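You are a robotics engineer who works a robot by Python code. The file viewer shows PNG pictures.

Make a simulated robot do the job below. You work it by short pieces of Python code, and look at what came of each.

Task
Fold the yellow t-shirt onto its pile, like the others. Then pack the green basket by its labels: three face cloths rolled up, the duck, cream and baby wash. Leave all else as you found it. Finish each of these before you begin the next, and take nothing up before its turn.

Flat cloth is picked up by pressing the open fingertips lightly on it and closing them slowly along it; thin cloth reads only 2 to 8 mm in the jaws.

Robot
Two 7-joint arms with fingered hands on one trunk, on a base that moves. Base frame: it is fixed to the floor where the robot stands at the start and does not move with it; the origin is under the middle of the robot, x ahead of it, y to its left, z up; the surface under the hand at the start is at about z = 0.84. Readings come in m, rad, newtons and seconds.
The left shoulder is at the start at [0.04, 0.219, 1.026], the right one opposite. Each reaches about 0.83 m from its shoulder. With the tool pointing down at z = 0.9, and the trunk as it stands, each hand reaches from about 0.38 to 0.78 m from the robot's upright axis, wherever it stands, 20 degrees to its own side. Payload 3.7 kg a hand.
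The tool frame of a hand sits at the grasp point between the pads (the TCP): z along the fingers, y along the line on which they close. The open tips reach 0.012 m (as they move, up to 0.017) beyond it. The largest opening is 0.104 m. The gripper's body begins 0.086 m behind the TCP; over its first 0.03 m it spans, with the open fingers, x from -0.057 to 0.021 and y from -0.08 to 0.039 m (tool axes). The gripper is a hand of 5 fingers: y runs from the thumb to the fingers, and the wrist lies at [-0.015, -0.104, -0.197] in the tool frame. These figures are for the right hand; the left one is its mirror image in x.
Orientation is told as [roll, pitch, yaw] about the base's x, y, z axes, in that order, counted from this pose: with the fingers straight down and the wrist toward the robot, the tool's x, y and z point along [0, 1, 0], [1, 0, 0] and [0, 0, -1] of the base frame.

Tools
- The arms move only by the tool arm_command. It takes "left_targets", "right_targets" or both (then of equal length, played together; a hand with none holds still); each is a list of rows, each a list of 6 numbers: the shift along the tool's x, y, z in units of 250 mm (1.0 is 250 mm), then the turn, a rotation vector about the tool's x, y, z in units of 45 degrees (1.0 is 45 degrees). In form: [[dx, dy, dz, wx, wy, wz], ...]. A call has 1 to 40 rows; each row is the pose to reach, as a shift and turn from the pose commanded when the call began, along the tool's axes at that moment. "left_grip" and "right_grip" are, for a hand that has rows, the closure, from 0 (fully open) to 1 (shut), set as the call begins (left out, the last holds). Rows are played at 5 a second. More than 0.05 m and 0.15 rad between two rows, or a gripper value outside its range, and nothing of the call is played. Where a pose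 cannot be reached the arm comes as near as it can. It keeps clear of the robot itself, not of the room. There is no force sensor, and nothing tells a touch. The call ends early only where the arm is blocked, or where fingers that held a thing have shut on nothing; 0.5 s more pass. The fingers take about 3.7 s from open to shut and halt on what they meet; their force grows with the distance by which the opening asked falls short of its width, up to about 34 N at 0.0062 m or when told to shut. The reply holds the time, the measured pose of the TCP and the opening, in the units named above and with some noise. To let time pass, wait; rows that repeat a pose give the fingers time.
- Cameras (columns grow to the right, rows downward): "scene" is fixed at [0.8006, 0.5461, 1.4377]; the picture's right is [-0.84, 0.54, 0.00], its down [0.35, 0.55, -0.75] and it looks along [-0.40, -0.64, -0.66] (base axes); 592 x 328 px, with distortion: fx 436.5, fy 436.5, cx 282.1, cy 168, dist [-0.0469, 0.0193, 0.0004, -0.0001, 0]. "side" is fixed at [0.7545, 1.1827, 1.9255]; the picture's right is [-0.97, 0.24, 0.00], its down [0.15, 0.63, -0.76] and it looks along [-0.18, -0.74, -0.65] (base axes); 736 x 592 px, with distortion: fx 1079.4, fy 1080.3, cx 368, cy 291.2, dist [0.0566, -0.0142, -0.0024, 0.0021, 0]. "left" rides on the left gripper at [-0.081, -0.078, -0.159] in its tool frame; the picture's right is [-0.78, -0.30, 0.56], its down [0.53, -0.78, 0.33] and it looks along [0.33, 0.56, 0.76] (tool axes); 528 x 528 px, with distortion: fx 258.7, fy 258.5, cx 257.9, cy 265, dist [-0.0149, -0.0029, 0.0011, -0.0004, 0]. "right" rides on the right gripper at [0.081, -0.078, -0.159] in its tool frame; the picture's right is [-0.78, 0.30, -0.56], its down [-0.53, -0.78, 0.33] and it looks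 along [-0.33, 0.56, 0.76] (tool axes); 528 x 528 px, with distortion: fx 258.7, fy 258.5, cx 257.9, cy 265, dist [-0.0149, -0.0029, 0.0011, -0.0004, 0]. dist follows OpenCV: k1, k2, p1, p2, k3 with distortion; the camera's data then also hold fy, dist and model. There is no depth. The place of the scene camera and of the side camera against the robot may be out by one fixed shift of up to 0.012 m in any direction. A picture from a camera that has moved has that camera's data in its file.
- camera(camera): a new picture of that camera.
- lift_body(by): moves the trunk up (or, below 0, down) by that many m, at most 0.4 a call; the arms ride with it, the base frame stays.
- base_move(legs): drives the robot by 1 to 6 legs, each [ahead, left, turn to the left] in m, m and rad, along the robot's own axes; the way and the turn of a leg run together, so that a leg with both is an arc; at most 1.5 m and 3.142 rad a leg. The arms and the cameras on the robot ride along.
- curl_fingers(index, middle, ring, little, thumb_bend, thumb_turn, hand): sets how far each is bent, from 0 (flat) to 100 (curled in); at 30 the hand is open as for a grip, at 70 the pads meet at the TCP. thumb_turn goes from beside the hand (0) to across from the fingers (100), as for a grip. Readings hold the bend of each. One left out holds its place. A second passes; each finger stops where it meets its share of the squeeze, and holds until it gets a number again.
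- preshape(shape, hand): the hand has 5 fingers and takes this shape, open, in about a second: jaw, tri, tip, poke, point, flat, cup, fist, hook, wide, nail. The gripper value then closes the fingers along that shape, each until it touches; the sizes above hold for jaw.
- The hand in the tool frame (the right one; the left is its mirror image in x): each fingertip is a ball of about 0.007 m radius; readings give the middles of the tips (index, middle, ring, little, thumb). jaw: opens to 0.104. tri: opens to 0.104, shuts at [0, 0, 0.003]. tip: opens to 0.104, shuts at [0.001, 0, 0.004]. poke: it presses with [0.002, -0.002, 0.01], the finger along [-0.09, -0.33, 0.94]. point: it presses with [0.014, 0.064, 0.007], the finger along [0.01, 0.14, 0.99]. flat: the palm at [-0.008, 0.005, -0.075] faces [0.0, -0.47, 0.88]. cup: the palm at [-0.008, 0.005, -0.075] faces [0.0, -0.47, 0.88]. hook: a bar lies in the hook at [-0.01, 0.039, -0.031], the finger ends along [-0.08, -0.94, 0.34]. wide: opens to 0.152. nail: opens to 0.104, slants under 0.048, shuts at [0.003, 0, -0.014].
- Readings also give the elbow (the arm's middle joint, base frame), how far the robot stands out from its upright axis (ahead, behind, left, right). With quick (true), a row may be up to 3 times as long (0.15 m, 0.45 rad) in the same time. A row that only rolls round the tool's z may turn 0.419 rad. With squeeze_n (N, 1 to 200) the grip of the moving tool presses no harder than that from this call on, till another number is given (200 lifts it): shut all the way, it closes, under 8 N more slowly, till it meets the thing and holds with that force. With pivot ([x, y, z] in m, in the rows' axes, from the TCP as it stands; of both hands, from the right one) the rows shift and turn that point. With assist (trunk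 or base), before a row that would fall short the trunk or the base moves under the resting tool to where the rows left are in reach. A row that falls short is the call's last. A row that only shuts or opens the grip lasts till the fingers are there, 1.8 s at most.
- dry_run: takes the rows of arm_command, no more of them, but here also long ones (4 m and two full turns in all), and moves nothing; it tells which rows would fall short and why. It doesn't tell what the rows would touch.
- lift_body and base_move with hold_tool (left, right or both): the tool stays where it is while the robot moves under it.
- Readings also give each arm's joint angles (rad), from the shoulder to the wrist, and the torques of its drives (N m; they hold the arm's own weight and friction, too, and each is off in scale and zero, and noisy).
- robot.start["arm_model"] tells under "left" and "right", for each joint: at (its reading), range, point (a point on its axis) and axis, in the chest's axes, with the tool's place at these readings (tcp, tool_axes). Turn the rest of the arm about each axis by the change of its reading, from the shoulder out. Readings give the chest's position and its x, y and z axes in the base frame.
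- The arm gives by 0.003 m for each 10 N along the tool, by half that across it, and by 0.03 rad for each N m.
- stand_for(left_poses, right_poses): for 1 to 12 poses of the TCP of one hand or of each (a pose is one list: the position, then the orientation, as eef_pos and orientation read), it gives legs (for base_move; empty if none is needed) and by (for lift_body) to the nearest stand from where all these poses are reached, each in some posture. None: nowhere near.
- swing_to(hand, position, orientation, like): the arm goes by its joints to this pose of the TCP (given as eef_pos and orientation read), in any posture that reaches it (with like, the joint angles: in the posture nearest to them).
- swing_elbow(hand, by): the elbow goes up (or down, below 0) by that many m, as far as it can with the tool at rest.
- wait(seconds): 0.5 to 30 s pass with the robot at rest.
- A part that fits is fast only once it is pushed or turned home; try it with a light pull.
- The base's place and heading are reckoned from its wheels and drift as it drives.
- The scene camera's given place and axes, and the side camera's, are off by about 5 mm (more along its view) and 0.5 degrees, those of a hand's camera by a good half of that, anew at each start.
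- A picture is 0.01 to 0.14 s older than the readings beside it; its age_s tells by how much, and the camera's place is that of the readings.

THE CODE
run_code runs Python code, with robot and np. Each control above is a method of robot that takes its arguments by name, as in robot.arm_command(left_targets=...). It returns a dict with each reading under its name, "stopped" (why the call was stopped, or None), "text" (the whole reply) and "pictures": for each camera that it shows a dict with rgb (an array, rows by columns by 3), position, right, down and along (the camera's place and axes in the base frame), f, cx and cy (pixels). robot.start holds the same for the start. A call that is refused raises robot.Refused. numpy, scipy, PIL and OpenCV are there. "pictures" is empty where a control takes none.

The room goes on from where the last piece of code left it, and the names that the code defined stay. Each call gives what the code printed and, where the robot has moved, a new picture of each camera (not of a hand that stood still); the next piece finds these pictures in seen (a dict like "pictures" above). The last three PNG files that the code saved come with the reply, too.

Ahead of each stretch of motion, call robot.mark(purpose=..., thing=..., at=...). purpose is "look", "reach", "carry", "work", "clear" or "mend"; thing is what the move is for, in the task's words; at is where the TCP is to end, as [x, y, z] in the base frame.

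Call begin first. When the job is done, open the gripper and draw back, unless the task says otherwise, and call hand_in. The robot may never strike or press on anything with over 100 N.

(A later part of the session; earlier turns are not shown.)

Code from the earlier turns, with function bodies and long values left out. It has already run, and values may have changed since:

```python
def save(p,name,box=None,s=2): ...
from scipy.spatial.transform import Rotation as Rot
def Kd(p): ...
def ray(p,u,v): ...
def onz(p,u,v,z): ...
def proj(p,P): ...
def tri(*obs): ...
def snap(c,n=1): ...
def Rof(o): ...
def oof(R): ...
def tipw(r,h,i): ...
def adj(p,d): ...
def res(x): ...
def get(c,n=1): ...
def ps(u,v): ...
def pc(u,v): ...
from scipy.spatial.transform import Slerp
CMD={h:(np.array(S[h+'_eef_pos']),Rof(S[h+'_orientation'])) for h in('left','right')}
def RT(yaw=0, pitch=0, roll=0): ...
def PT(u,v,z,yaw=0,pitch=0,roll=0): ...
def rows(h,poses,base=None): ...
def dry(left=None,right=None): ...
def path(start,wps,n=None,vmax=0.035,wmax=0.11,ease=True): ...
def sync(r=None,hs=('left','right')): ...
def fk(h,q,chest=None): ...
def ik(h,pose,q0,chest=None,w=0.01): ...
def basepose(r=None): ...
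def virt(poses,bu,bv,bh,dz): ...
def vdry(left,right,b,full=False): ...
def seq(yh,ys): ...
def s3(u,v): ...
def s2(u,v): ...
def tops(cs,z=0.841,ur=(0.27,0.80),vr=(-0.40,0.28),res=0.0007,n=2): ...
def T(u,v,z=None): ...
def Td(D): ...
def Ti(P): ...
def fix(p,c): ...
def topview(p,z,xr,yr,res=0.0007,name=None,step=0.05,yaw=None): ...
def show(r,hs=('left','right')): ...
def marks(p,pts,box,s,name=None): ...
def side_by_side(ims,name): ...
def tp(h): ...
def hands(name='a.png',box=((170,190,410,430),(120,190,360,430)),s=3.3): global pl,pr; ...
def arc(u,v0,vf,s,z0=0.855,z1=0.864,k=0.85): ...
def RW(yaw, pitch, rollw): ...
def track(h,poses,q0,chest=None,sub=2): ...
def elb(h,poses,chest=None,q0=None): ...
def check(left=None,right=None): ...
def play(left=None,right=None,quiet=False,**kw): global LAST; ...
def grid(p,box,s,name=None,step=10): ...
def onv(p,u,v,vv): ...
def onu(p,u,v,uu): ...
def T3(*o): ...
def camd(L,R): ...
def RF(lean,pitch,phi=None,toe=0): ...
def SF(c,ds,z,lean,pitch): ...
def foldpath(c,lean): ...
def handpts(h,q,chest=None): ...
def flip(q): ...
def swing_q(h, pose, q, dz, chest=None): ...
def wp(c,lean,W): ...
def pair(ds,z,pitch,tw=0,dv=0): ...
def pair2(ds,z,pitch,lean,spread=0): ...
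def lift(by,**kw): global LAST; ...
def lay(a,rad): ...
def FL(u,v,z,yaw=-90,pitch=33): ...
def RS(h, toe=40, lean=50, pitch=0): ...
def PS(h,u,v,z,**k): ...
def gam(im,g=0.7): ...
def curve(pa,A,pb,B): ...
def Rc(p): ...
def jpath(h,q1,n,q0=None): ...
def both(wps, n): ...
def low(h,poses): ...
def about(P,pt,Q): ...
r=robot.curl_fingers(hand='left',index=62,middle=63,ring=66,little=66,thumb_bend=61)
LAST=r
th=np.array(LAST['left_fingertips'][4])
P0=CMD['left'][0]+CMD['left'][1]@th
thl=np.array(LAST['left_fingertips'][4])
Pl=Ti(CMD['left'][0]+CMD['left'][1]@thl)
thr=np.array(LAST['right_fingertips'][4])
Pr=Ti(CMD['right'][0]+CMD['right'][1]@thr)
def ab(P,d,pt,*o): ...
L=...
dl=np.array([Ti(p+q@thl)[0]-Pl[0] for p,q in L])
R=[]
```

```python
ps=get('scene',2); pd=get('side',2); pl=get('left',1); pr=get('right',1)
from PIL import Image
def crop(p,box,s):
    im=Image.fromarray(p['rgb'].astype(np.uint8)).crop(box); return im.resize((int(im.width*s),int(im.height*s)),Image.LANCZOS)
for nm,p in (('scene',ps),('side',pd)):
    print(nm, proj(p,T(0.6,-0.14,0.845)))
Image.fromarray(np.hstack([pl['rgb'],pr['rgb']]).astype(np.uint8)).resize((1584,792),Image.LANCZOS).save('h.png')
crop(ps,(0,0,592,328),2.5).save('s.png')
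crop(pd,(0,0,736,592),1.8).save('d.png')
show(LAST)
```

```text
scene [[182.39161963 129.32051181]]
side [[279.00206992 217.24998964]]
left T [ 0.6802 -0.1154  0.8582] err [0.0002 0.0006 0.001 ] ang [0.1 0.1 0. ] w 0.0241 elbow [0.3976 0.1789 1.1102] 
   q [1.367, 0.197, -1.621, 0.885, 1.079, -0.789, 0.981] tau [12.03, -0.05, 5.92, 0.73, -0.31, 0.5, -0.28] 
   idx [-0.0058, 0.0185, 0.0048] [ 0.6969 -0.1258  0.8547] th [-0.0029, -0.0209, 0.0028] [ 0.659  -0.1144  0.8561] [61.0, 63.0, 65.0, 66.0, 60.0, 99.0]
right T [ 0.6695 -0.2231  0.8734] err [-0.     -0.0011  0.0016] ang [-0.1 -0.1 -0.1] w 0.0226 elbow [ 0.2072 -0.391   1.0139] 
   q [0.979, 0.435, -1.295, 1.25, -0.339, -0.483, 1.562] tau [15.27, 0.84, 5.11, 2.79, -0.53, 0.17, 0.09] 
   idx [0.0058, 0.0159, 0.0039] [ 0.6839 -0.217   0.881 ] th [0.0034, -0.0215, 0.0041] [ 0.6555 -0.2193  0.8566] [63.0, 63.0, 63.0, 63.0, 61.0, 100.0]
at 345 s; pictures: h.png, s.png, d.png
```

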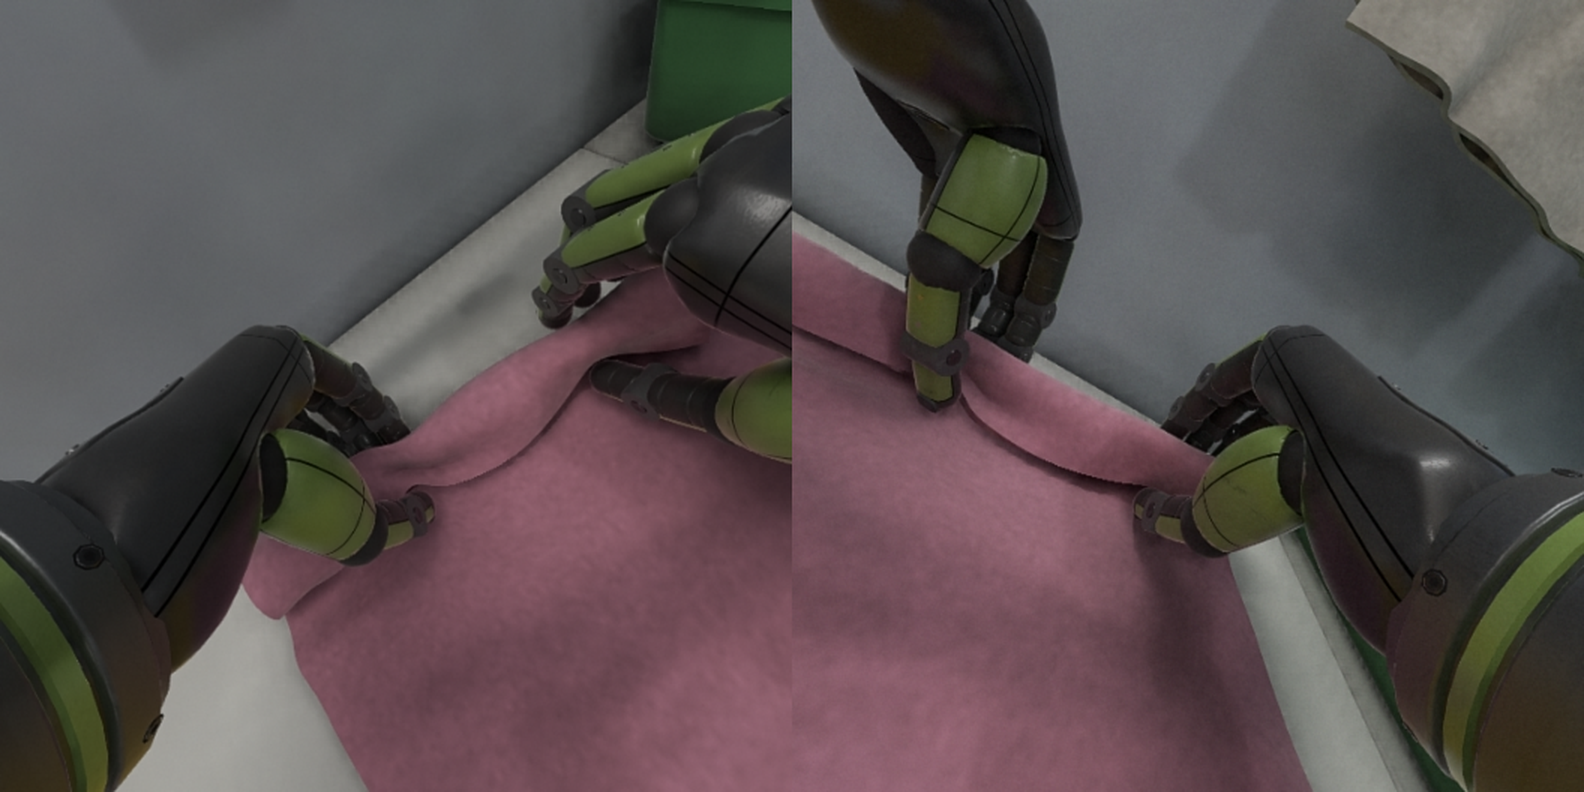

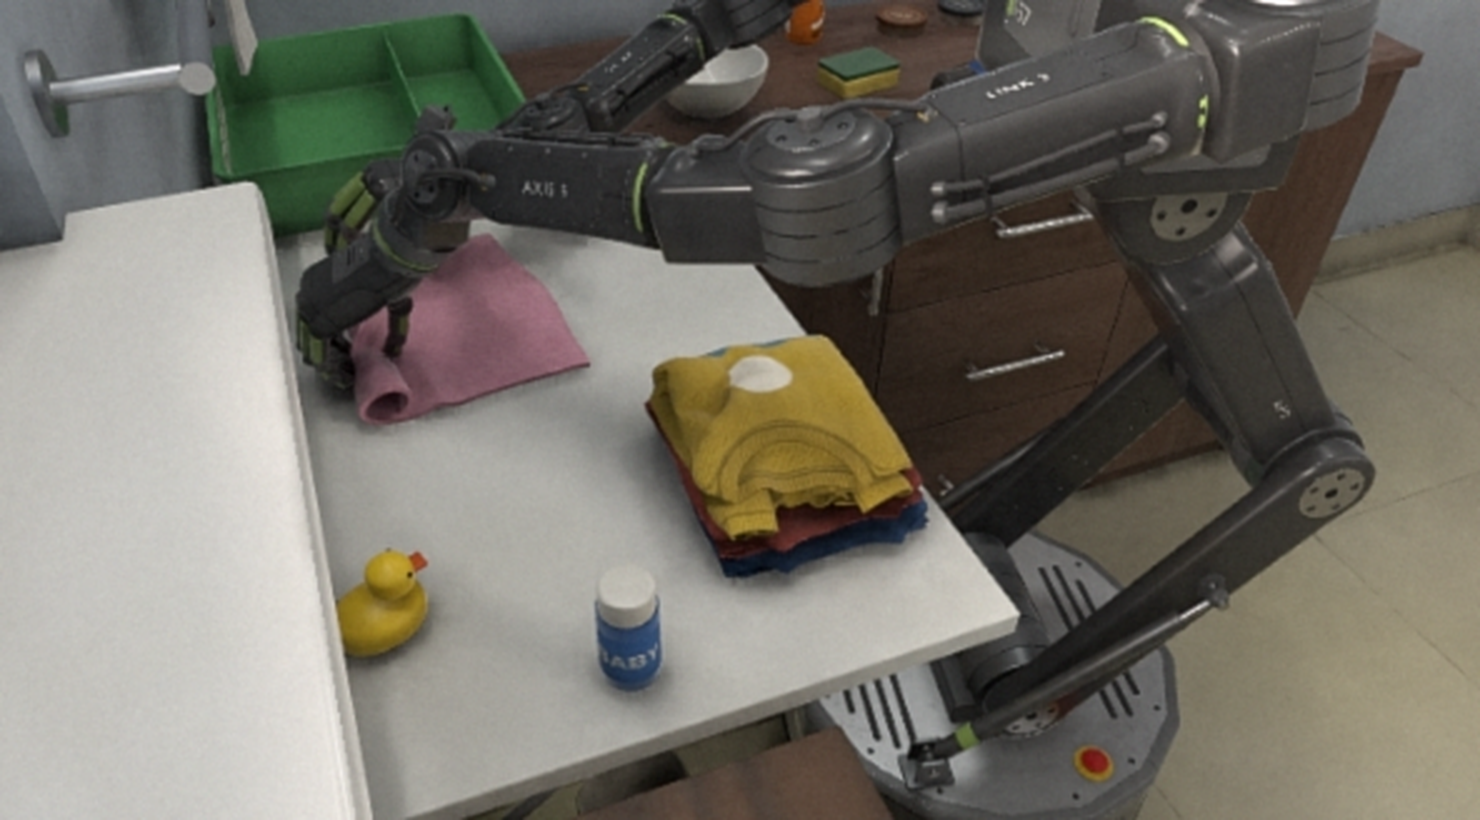

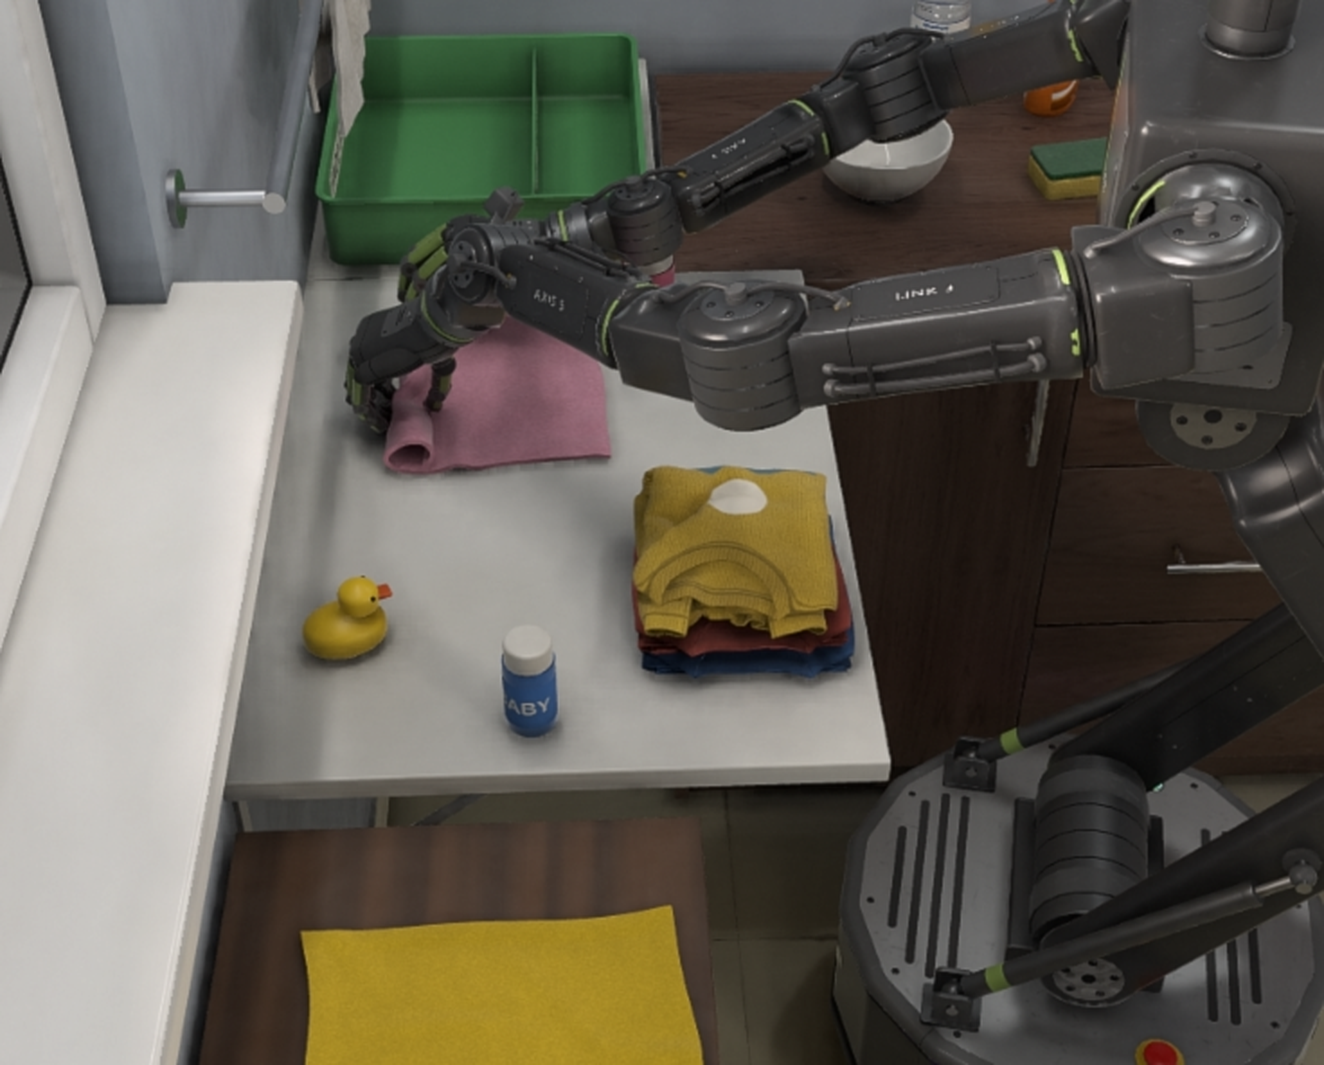

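```python
def tipsat(P,h,r=None):
    r=r or LAST
    return np.array([Ti(P[0]+P[1]@np.array(t)) for t in r[h+'_fingertips']])
for h,Q in (('left',L),('right',R)):
    print(h)
    for i in (0,3,6,9,10,11,12,13):
        print(i,tipsat(Q[i],h).round(3).tolist())
```

```text
left
0 [[0.697, -0.127, 0.855], [0.698, -0.109, 0.852], [0.7, -0.092, 0.852], [0.704, -0.076, 0.861], [0.659, -0.115, 0.854]]
3 [[0.696, -0.128, 0.859], [0.699, -0.11, 0.856], [0.701, -0.093, 0.855], [0.704, -0.078, 0.864], [0.659, -0.114, 0.854]]
6 [[0.692, -0.129, 0.867], [0.696, -0.112, 0.863], [0.7, -0.095, 0.862], [0.703, -0.079, 0.87], [0.657, -0.114, 0.854]]
9 [[0.685, -0.13, 0.875], [0.691, -0.114, 0.872], [0.696, -0.098, 0.87], [0.698, -0.081, 0.878], [0.654, -0.115, 0.857]]
10 [[0.679, -0.131, 0.878], [0.686, -0.115, 0.874], [0.691, -0.098, 0.873], [0.693, -0.082, 0.88], [0.649, -0.115, 0.858]]
11 [[0.661, -0.131, 0.88], [0.667, -0.114, 0.877], [0.672, -0.098, 0.875], [0.675, -0.082, 0.882], [0.631, -0.115, 0.86]]
12 [[0.646, -0.131, 0.88], [0.653, -0.114, 0.877], [0.658, -0.098, 0.875], [0.66, -0.082, 0.882], [0.616, -0.115, 0.86]]
13 [[0.633, -0.131, 0.88], [0.639, -0.114, 0.876], [0.644, -0.098, 0.874], [0.646, -0.082, 0.882], [0.603, -0.115, 0.859]]
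right
0 [[0.684, -0.215, 0.88], [0.685, -0.231, 0.879], [0.686, -0.247, 0.88], [0.681, -0.264, 0.89], [0.656, -0.218, 0.855]]
3 [[0.683, -0.212, 0.88], [0.686, -0.228, 0.878], [0.689, -0.244, 0.879], [0.686, -0.262, 0.89], [0.656, -0.218, 0.855]]
6 [[0.681, -0.21, 0.879], [0.686, -0.225, 0.878], [0.69, -0.24, 0.879], [0.69, -0.259, 0.889], [0.654, -0.218, 0.855]]
9 [[0.678, -0.21, 0.879], [0.683, -0.225, 0.878], [0.688, -0.24, 0.878], [0.687, -0.259, 0.888], [0.651, -0.218, 0.855]]
10 [[0.675, -0.209, 0.879], [0.68, -0.225, 0.877], [0.684, -0.24, 0.878], [0.683, -0.258, 0.888], [0.646, -0.218, 0.856]]
11 [[0.66, -0.209, 0.877], [0.665, -0.225, 0.875], [0.669, -0.24, 0.876], [0.669, -0.258, 0.886], [0.63, -0.218, 0.857]]
12 [[0.647, -0.209, 0.877], [0.651, -0.225, 0.875], [0.656, -0.24, 0.876], [0.656, -0.258, 0.886], [0.616, -0.218, 0.857]]
13 [[0.634, -0.209, 0.877], [0.639, -0.225, 0.875], [0.643, -0.24, 0.876], [0.643, -0.258, 0.886], [0.604, -0.218, 0.857]]
at 345 s; pictures: none, as the robot has not moved
```

```python
def dens(Q,i0):
    out=list(Q[:i0])
    for a,b in zip(Q[i0-1:],Q[i0:]):
        out.append(((a[0]+b[0])/2,Slerp([0,1],Rot.from_matrix([a[1],b[1]]))(0.5).as_matrix())); out.append(b)
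    return out
L2=dens(L,11); R2=dens(R,11)
print(len(L2))
robot.mark(purpose='work',thing='pink face cloth',at=list(map(float,R2[-1][0])))
r=play(L2,R2)
def look3(box_s=(90,70,290,200),box_d=(170,110,400,290)):
    global ps,pd,pl,pr
    ps=get('scene',2); pd=get('side',2); pl=get('left',1); pr=get('right',1)
    Image.fromarray(np.hstack([pl['rgb'],pr['rgb']]).astype(np.uint8)).resize((1584,792),Image.LANCZOS).save('h.png')
    a=crop(ps,box_s,4); b=crop(pd,box_d,3.4)
    W=Image.new('RGB',(a.width+b.width,max(a.height,b.height))); W.paste(a,(0,0)); W.paste(b,(a.width,0)); W.save('s.png')
look3()
```

```text
17
left T [ 0.619  -0.1176  0.8727] err [-0.0004  0.0003  0.0005] ang [ 0.3  0.2 -0.1] w 0.0229 elbow [0.3593 0.2818 1.0281] 
   q [1.028, 0.499, -1.436, 1.534, -0.122, -0.675, 1.602] tau [9.99, 0.27, 7.47, 3.08, -0.74, 0.24, -0.31] 
   idx [-0.0058, 0.0185, 0.0048] [ 0.6325 -0.1304  0.8799] th [-0.003, -0.0203, 0.0025] [ 0.6027 -0.1147  0.8603] [61.0, 63.0, 66.0, 66.0, 60.0, 100.0]
right T [ 0.6204 -0.2193  0.8729] err [-0.0001 -0.0009  0.0017] ang [-0.1 -0.4 -0.1] w 0.0226 elbow [ 0.2067 -0.441   1.0921] 
   q [1.274, 0.609, -1.726, 1.382, -0.113, -0.244, 1.712] tau [15.61, 0.7, 6.08, 0.29, -0.23, 0.15, 0.09] 
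   idx [0.0058, 0.0159, 0.0039] [ 0.6338 -0.2098  0.8786] th [0.0034, -0.0215, 0.0041] [ 0.6035 -0.2192  0.8586] [63.0, 63.0, 63.0, 63.0, 61.0, 100.0]
at 349 s; pictures: scene, right, left, side, h.png, s.png
```

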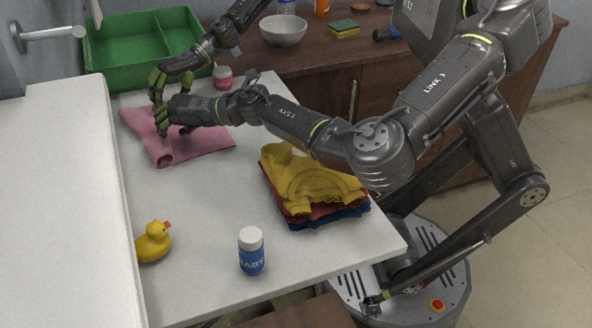

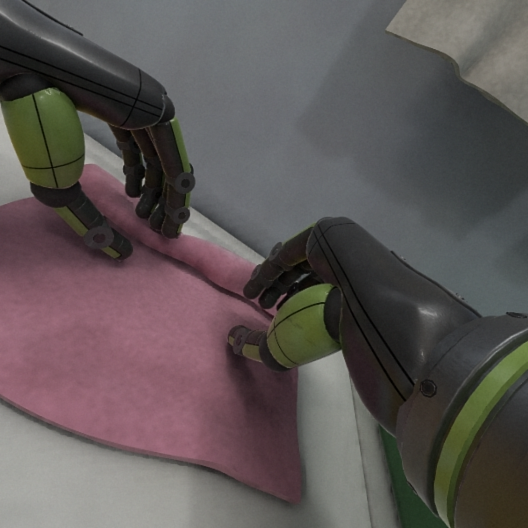

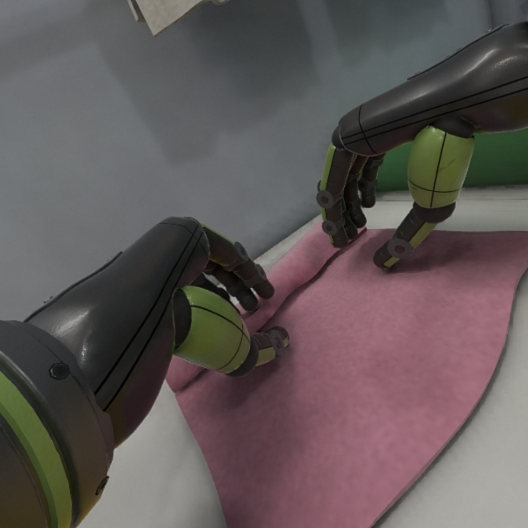

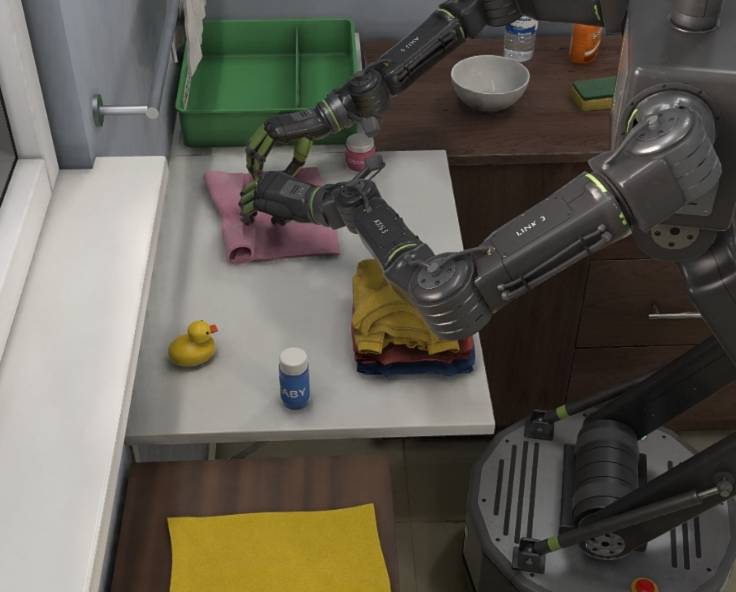

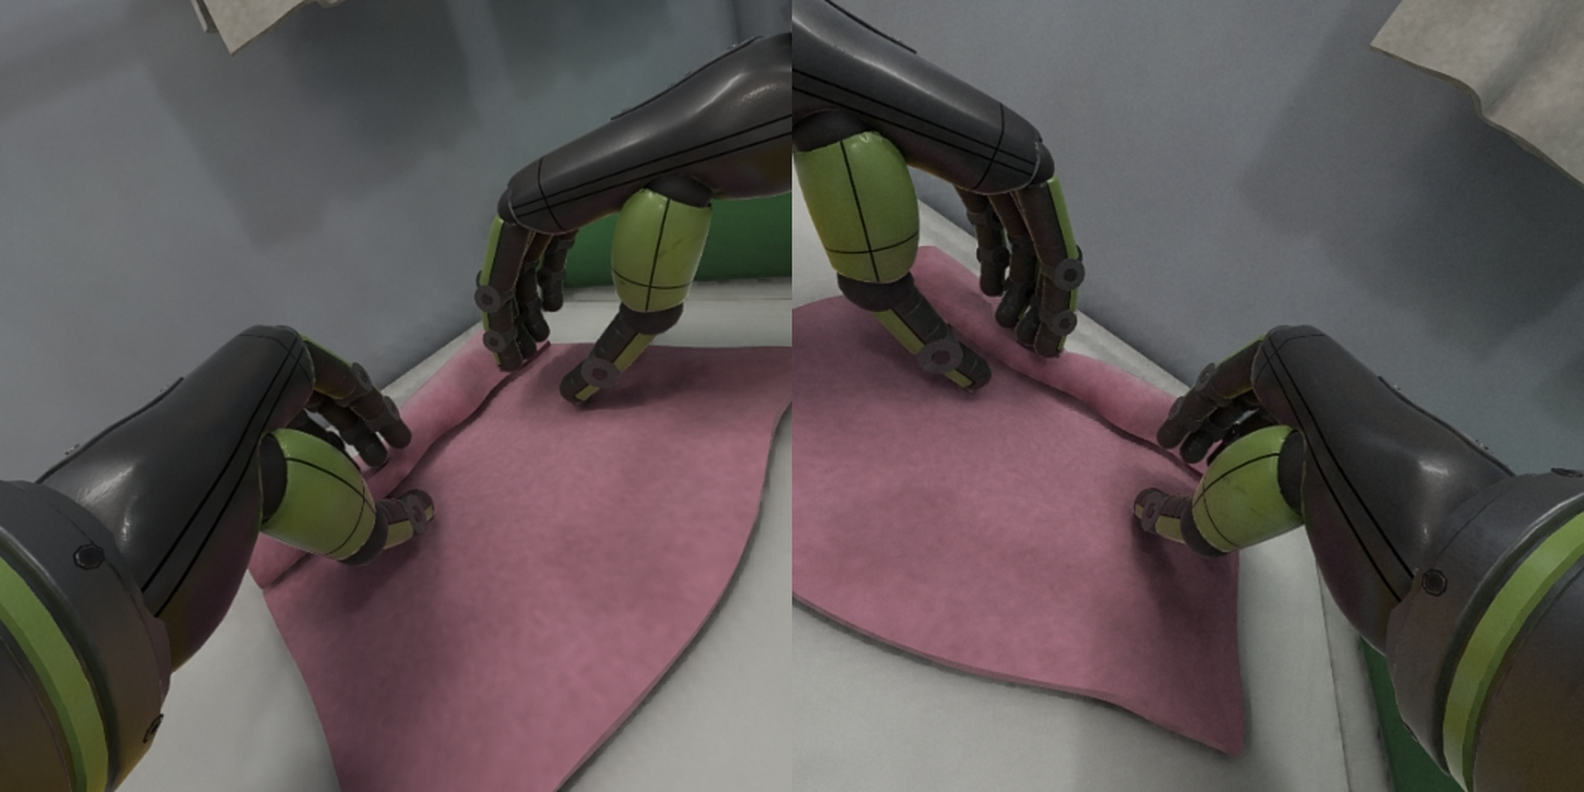

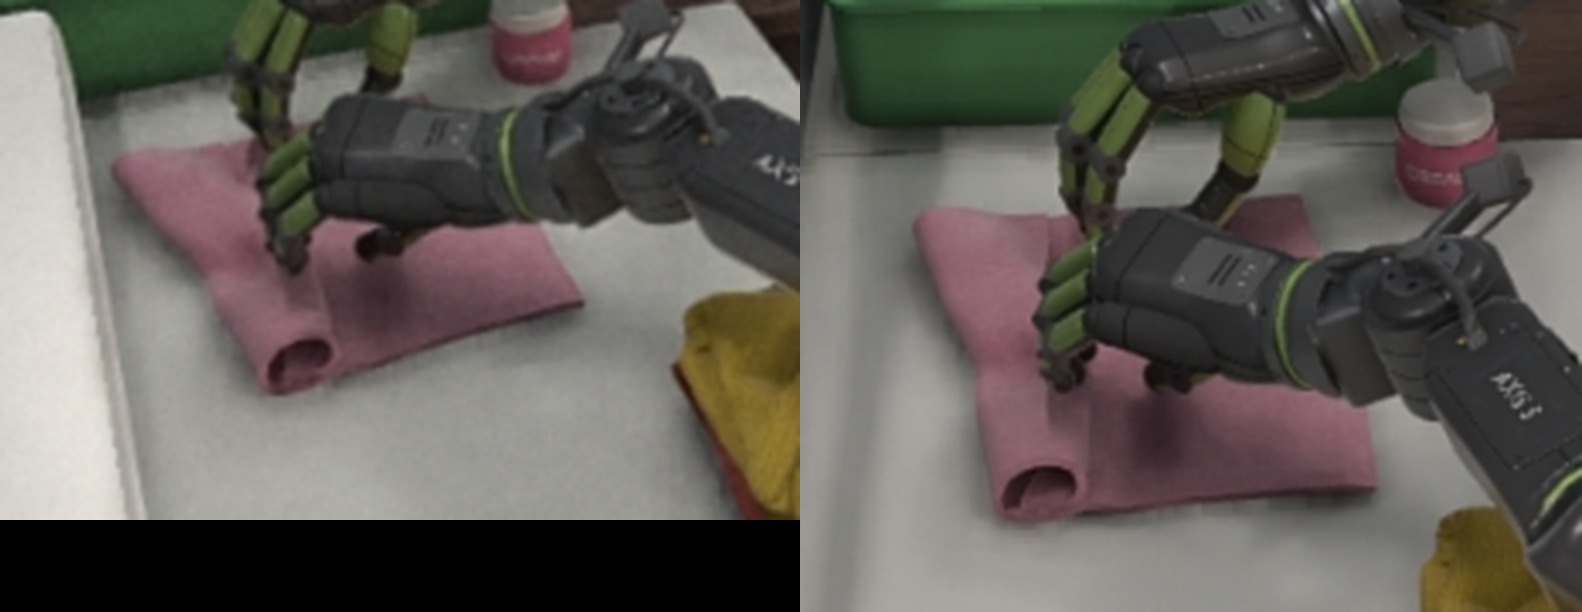

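```python
o=tops(['side','scene'],z=0.855,ur=(0.44,0.80),vr=(-0.34,0.04),res=0.0005)
side_by_side([grid(pl,(230,190,420,330),4.2),grid(pr,(70,150,320,340),3.2)],'a.png')
```

```text
at 349 s; pictures: top_side.png, top_scene.png, a.png
```

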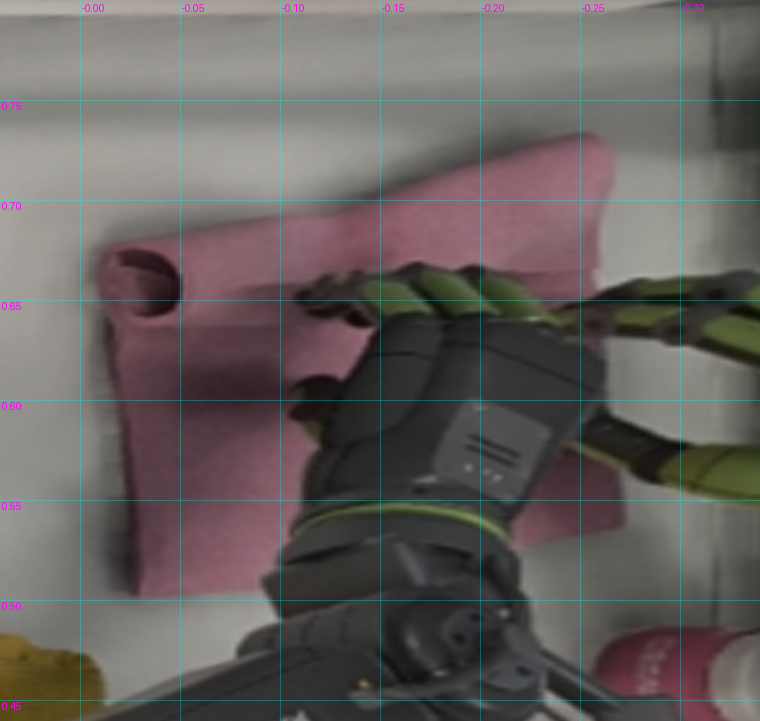

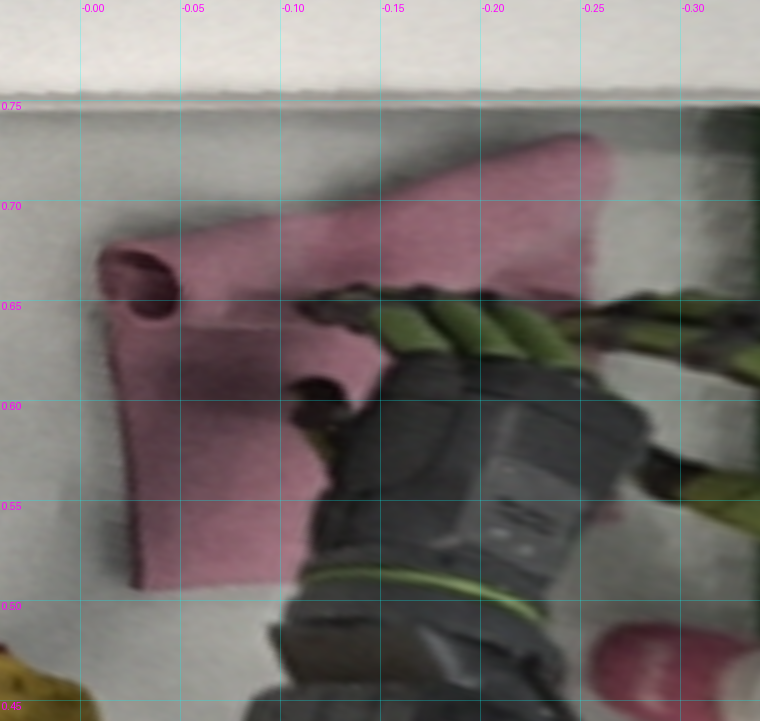

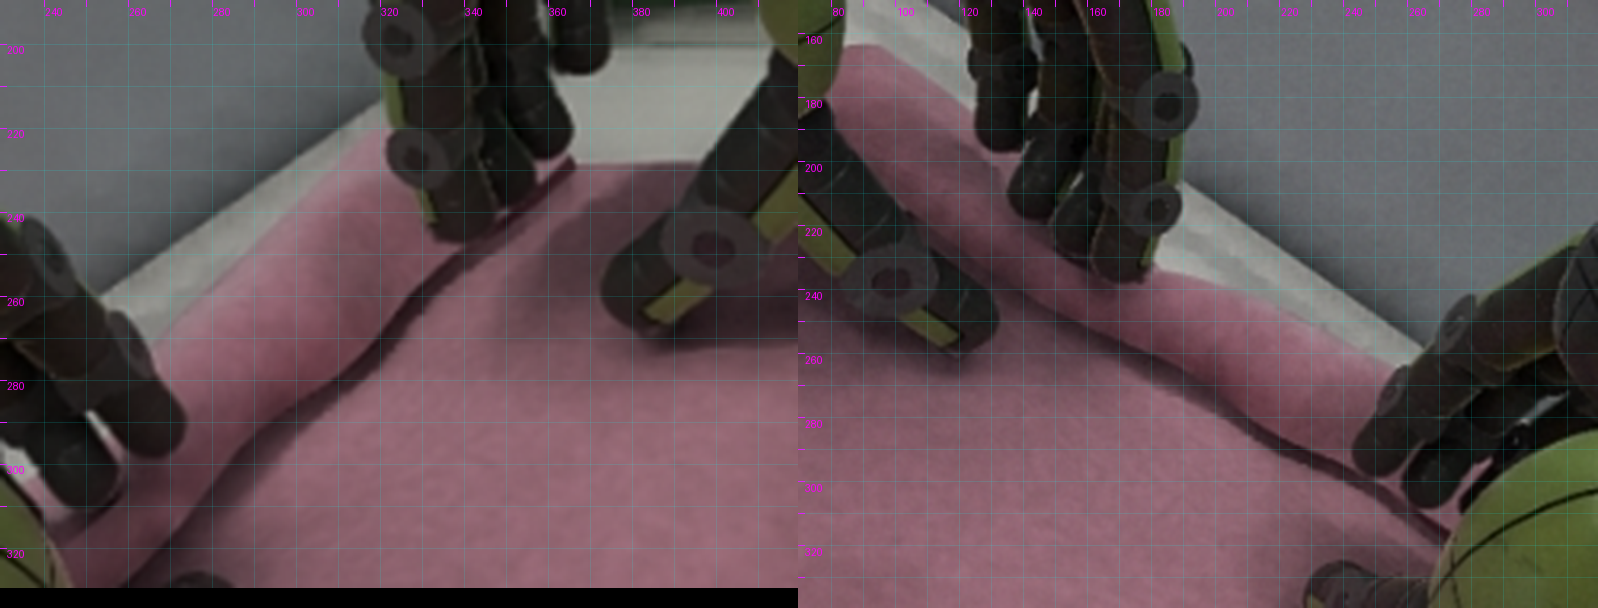

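```python
for px in [(365,229),(352,240),(340,249),(326,262),(316,275),(290,293),(275,310)]:
    print('L',px,Ti(onz(pl,*px,0.850)))
for px in [(272,316),(255,304),(232,293),(215,283),(190,270),(160,258),(130,240),(100,217)]:
    print('R',px,Ti(onz(pr,*px,0.850)))
print('near corners',Ti(onz(pr,299,503,0.844)),Ti(onz(pr,200,463,0.844)),Ti(onz(pr,100,440,0.844)),Ti(onz(pr,5,400,0.844)))
print(CMD['right'][0],Ti(CMD['right'][0]))
```

```text
L (365, 229) [ 0.6657 -0.2634  0.85  ]
L (352, 240) [ 0.6639 -0.2425  0.85  ]
L (340, 249) [ 0.664  -0.2256  0.85  ]
L (326, 262) [ 0.6604 -0.2034  0.85  ]
L (316, 275) [ 0.6528 -0.1843  0.85  ]
L (290, 293) [ 0.6552 -0.1541  0.85  ]
L (275, 310) [ 0.6481 -0.1324  0.85  ]
R (272, 316) [ 0.6655 -0.2425  0.85  ]
R (255, 304) [ 0.6657 -0.2228  0.85  ]
R (232, 293) [ 0.6584 -0.199   0.85  ]
R (215, 283) [ 0.6558 -0.1812  0.85  ]
R (190, 270) [ 0.6498 -0.157   0.85  ]
R (160, 258) [ 0.6385 -0.1324  0.85  ]
R (130, 240) [ 0.635  -0.1045  0.85  ]
R (100, 217) [ 0.6374 -0.0718  0.85  ]
near corners [ 0.5379 -0.2889  0.844 ] [ 0.5279 -0.2325  0.844 ] [ 0.5136 -0.1891  0.844 ] [ 0.5066 -0.1501  0.844 ]
[ 0.56838511 -0.33122912  0.8712479 ] [ 0.6205 -0.2184  0.8712]
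at 349 s; pictures: none, as the robot has not moved
```

```python
robot.mark(purpose='mend',thing='pink face cloth',at=list(map(float,T(0.69,-0.222,0.858))))
r=robot.curl_fingers(hand='right',index=24,middle=24,ring=24,little=24); LAST=r
print(r['right_fingertips'],r['right_bend'])
th=np.array(r['right_fingertips'][4])
P0=Ti(CMD['right'][0]+CMD['right'][1]@th); print(P0)
wps=[about(T(0.63,-0.221,0.858),th,RT(10,22,3)),about(T(0.650,-0.222,0.8555),th,RT(8,11,1)),about(T(0.660,-0.2215,0.8545),th,RT(8,4,0)),about(T(0.669,-0.221,0.8545),th,RT(8,2,0))]
R=path(CMD['right'],wps,n=10)
for q in R: print(tipsat(q,'right').round(3).tolist())
print(camd([CMD['left']]*len(R),R),low('right',R)); check(None,R)
```

```text
[[0.007, 0.0644, 0.0005], [-0.0117, 0.0691, 0.0029], [-0.0279, 0.0681, -0.0022], [-0.0432, 0.0578, -0.0197], [0.0034, -0.0215, 0.0041]] [26.0, 24.0, 24.0, 28.0, 47.0, 99.0]
[ 0.6035 -0.2183  0.8571]
[[0.681, -0.2, 0.903], [0.691, -0.217, 0.901], [0.692, -0.234, 0.903], [0.68, -0.254, 0.912], [0.61, -0.219, 0.858]]
[[0.69, -0.202, 0.9], [0.7, -0.218, 0.898], [0.7, -0.235, 0.901], [0.688, -0.255, 0.91], [0.617, -0.22, 0.858]]
[[0.699, -0.203, 0.897], [0.708, -0.22, 0.895], [0.709, -0.237, 0.898], [0.696, -0.256, 0.909], [0.624, -0.221, 0.858]]
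[[0.709, -0.204, 0.893], [0.717, -0.222, 0.891], [0.718, -0.238, 0.895], [0.705, -0.257, 0.907], [0.632, -0.221, 0.858]]
[[0.718, -0.205, 0.887], [0.726, -0.223, 0.885], [0.726, -0.239, 0.889], [0.714, -0.258, 0.902], [0.639, -0.222, 0.858]]
[[0.726, -0.206, 0.881], [0.734, -0.224, 0.879], [0.734, -0.24, 0.883], [0.723, -0.258, 0.897], [0.645, -0.222, 0.856]]
[[0.733, -0.207, 0.875], [0.741, -0.225, 0.873], [0.741, -0.241, 0.878], [0.73, -0.258, 0.893], [0.651, -0.222, 0.855]]
[[0.738, -0.206, 0.87], [0.745, -0.224, 0.868], [0.746, -0.241, 0.872], [0.736, -0.258, 0.888], [0.654, -0.222, 0.855]]
[[0.743, -0.206, 0.865], [0.75, -0.224, 0.863], [0.751, -0.24, 0.868], [0.742, -0.257, 0.884], [0.659, -0.222, 0.854]]
[[0.753, -0.206, 0.861], [0.761, -0.223, 0.859], [0.762, -0.24, 0.864], [0.753, -0.256, 0.881], [0.669, -0.221, 0.854]]
[0.1  0.09 0.09 0.09 0.1  0.11 0.12 0.13 0.14 0.16] [0.88  0.882 0.884 0.886 0.887 0.888 0.89  0.888 0.886 0.884]
right elbow lowest [ 0.2229 -0.4324  1.1079] last [ 0.3078 -0.2593  1.1709] v range -0.4324 -0.2555 wrist last [ 0.5833 -0.2289  1.0745] maxerr 0.2094 q [ 1.61 -0.08 -2.57  0.52 -0.32  0.46  2.98]
every row is in reach
at 351 s; pictures: scene, right, side
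```

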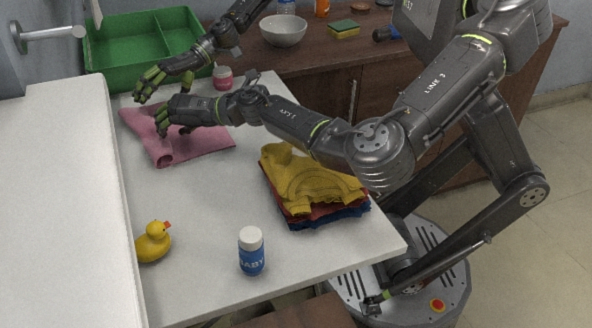

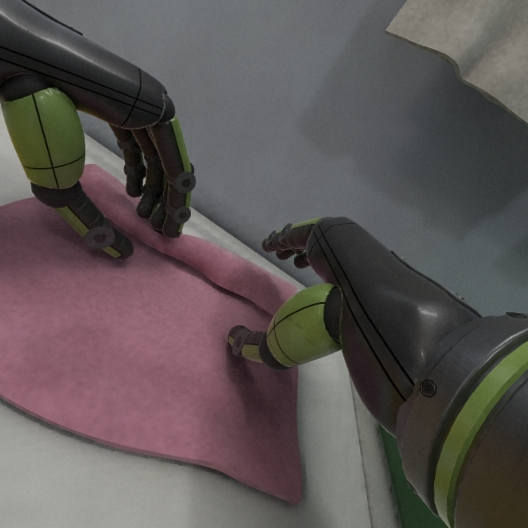

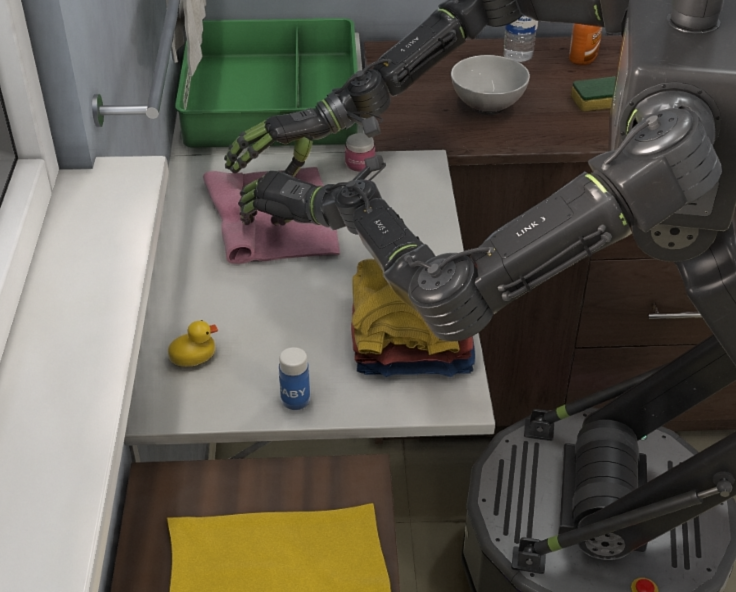

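```python
def qs(h,P,step=1):
    o=track(h,P,LAST[h+'_joint angles'],None)
    for x in o[::step]: print(x[0].round(2),Ti(x[1][3]).round(2),round(x[2],4))
wps=[about(T(0.620,-0.221,0.868),th,RT(8,17,3)),about(T(0.638,-0.222,0.866),th,RT(6,8,1)),about(T(0.653,-0.2215,0.8555),th,RT(6,4,0)),about(T(0.669,-0.221,0.8545),th,RT(6,2,0))]
R=path(CMD['right'],wps,n=11)
qs('right',R)
for q in R: print(tipsat(q,'right')[[0,1,2,4]].round(3).tolist())
print(camd([CMD['left']]*len(R),R),low('right',R)); check(None,R)
```

```text
[ 1.36  0.58 -1.83  1.37 -0.01 -0.27  1.71] [ 0.22 -0.44  1.11] 0.0
[ 1.43  0.55 -1.92  1.36  0.08 -0.29  1.71] [ 0.23 -0.43  1.13] 0.0
[ 1.51  0.5  -2.02  1.35  0.19 -0.31  1.7 ] [ 0.24 -0.42  1.15] 0.0
[ 1.58  0.45 -2.13  1.32  0.32 -0.31  1.69] [ 0.25 -0.41  1.17] 0.0
[ 1.66  0.37 -2.24  1.28  0.46 -0.3   1.68] [ 0.26 -0.39  1.19] 0.0
[ 1.73  0.28 -2.39  1.22  0.65 -0.25  1.66] [ 0.28 -0.36  1.21] 0.0
[ 1.79  0.15 -2.57  1.14  0.92 -0.16  1.59] [ 0.29 -0.33  1.23] 0.0063
[ 1.93 -0.02 -2.57  1.15  1.14  0.03  1.7 ] [ 0.29 -0.28  1.27] 0.1717
[ 1.99 -0.09 -2.57  1.16  0.88  0.16  2.09] [ 0.29 -0.25  1.29] 0.2493
[ 1.95 -0.12 -2.57  1.05  0.54  0.24  2.45] [ 0.29 -0.24  1.28] 0.2575
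[ 1.79 -0.11 -2.57  0.76  0.06  0.37  2.84] [ 0.3  -0.25  1.23] 0.1957
[[0.676, -0.2, 0.905], [0.686, -0.217, 0.903], [0.687, -0.234, 0.905], [0.605, -0.219, 0.86]]
[[0.68, -0.201, 0.904], [0.689, -0.218, 0.902], [0.69, -0.235, 0.905], [0.607, -0.219, 0.862]]
[[0.684, -0.202, 0.903], [0.694, -0.219, 0.901], [0.695, -0.236, 0.904], [0.61, -0.22, 0.864]]
[[0.69, -0.204, 0.901], [0.699, -0.221, 0.899], [0.7, -0.238, 0.902], [0.613, -0.22, 0.866]]
[[0.697, -0.206, 0.898], [0.705, -0.223, 0.896], [0.705, -0.24, 0.9], [0.618, -0.221, 0.868]]
[[0.704, -0.207, 0.894], [0.711, -0.225, 0.893], [0.711, -0.241, 0.896], [0.623, -0.221, 0.868]]
[[0.711, -0.208, 0.889], [0.718, -0.226, 0.887], [0.718, -0.243, 0.892], [0.629, -0.222, 0.868]]
[[0.719, -0.209, 0.883], [0.726, -0.227, 0.881], [0.726, -0.244, 0.886], [0.636, -0.222, 0.866]]
[[0.729, -0.209, 0.874], [0.736, -0.228, 0.871], [0.736, -0.244, 0.876], [0.644, -0.222, 0.861]]
[[0.74, -0.209, 0.864], [0.747, -0.227, 0.862], [0.747, -0.243, 0.867], [0.655, -0.221, 0.855]]
[[0.754, -0.208, 0.861], [0.761, -0.227, 0.859], [0.761, -0.243, 0.864], [0.669, -0.221, 0.854]]
[0.1  0.09 0.09 0.09 0.09 0.1  0.11 0.12 0.13 0.14 0.16] [0.882 0.886 0.89  0.894 0.897 0.9   0.901 0.9   0.893 0.886 0.884]
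right elbow lowest [ 0.2196 -0.4365  1.1095] last [ 0.3046 -0.2485  1.2264] v range -0.4365 -0.2434 wrist last [ 0.5687 -0.1785  1.1194] maxerr 0.2575 q [ 1.79 -0.11 -2.57  0.76  0.06  0.37  2.84]
every row is in reach
at 351 s; pictures: scene, side
```

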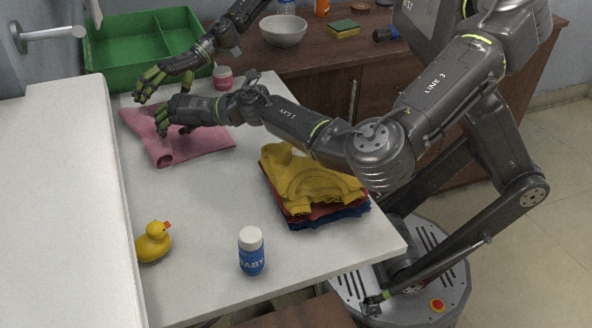

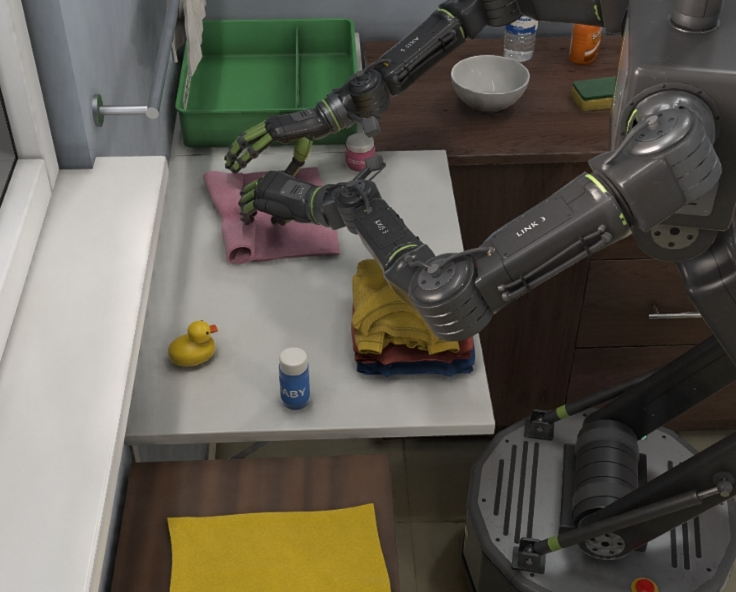

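```python
r=robot.swing_elbow(hand='right',by=-0.08); LAST=r; show(r,['right'])
wps=[about(T(0.625,-0.221,0.862),th,RT(8,20,3)),about(T(0.642,-0.222,0.860),th,RT(6,11,1)),about(T(0.654,-0.2215,0.855),th,RT(6,6,0)),about(T(0.668,-0.221,0.8545),th,RT(6,4,0))]
R=path(CMD['right'],wps,n=11)
qs('right',R)
print(camd([CMD['left']]*len(R),R),low('right',R)); check(None,R)
```

```text
right T [ 0.6209 -0.2195  0.8727] err [ 0.0003 -0.0011  0.0015] ang [ 0.  -0.4 -0.1] w 0.0729 elbow [ 0.1771 -0.4241  1.0141] 
   q [0.925, 0.567, -1.148, 1.379, 0.609, -0.333, 0.59] tau [14.11, 1.66, 5.74, 2.81, -0.26, 1.1, 0.05] 
   idx [0.0069, 0.0674, -0.0009] [ 0.6745 -0.2004  0.9094] th [0.0034, -0.0215, 0.0041] [ 0.6039 -0.2194  0.8584] [25.0, 24.0, 24.0, 26.0, 62.0, 98.0]
[ 0.95  0.54 -1.16  1.36  0.62 -0.39  0.59] [ 0.19 -0.42  1.02] 0.0
[ 0.97  0.53 -1.16  1.35  0.62 -0.45  0.6 ] [ 0.19 -0.42  1.02] 0.0
[ 0.99  0.5  -1.17  1.33  0.62 -0.51  0.61] [ 0.2  -0.41  1.02] 0.0
[ 1.02  0.47 -1.17  1.3   0.62 -0.57  0.61] [ 0.21 -0.4   1.03] 0.0
[ 1.05  0.44 -1.18  1.26  0.63 -0.64  0.61] [ 0.22 -0.4   1.03] 0.0
[ 1.1   0.4  -1.21  1.19  0.69 -0.69  0.58] [ 0.23 -0.39  1.04] 0.0
[ 1.13  0.36 -1.22  1.12  0.74 -0.73  0.53] [ 0.24 -0.38  1.05] 0.0
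[ 1.17  0.31 -1.23  1.03  0.8  -0.76  0.49] [ 0.25 -0.36  1.06] 0.0
[ 1.2   0.25 -1.24  0.92  0.86 -0.78  0.42] [ 0.26 -0.35  1.07] 0.0
[ 1.22  0.19 -1.24  0.8   0.92 -0.79  0.34] [ 0.27 -0.33  1.07] 0.0
[ 1.26  0.09 -1.22  0.59  1.01 -0.78  0.19] [ 0.29 -0.3   1.08] 0.0
[0.1  0.09 0.09 0.09 0.09 0.1  0.11 0.12 0.13 0.14 0.15] [0.88  0.883 0.885 0.888 0.89  0.893 0.894 0.894 0.891 0.887 0.886]
right elbow lowest [ 0.1864 -0.4209  1.0171] last [ 0.2868 -0.3011  1.0834] v range -0.4209 -0.3011 wrist last [ 0.5736 -0.2494  1.0496] maxerr 0.0000 q [ 1.26  0.09 -1.22  0.59  1.01 -0.78  0.19]
every row is in reach
at 352 s; pictures: scene, side
```

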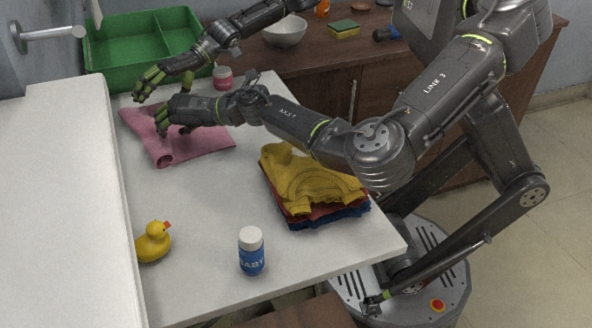

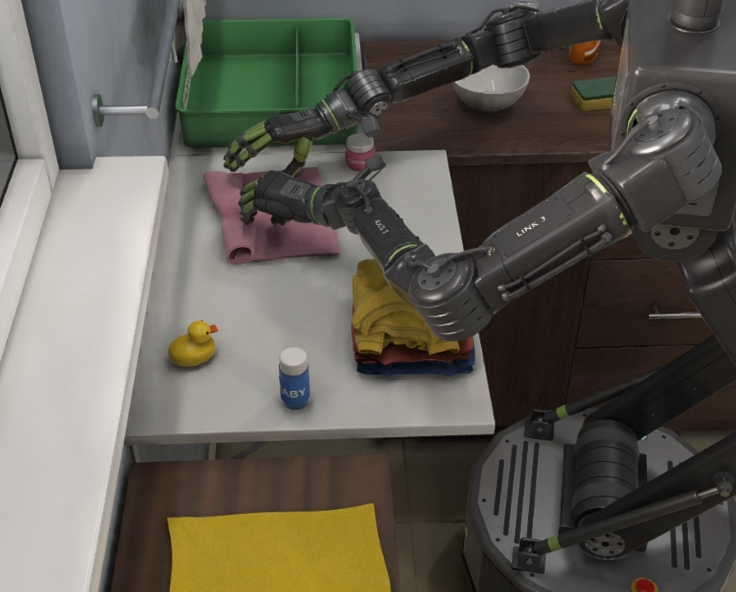

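```python
r=play(None,R)
look3()
```

```text
right T [ 0.6906 -0.2226  0.8625] err [ 0.0012 -0.0004  0.0024] ang [-0.2 -0.3  0. ] w 0.0733 elbow [ 0.2833 -0.3042  1.083 ] 
   q [1.253, 0.106, -1.203, 0.625, 0.977, -0.789, 0.208] tau [17.91, 0.3, 2.61, 2.75, -0.17, 1.04, 0.12] 
   idx [0.0069, 0.0674, -0.0009] [ 0.7566 -0.2087  0.8684] th [0.0034, -0.0215, 0.0041] [ 0.6692 -0.2214  0.8568] [25.0, 24.0, 24.0, 26.0, 62.0, 98.0]
at 355 s; pictures: scene, right, side, h.png, s.png
```

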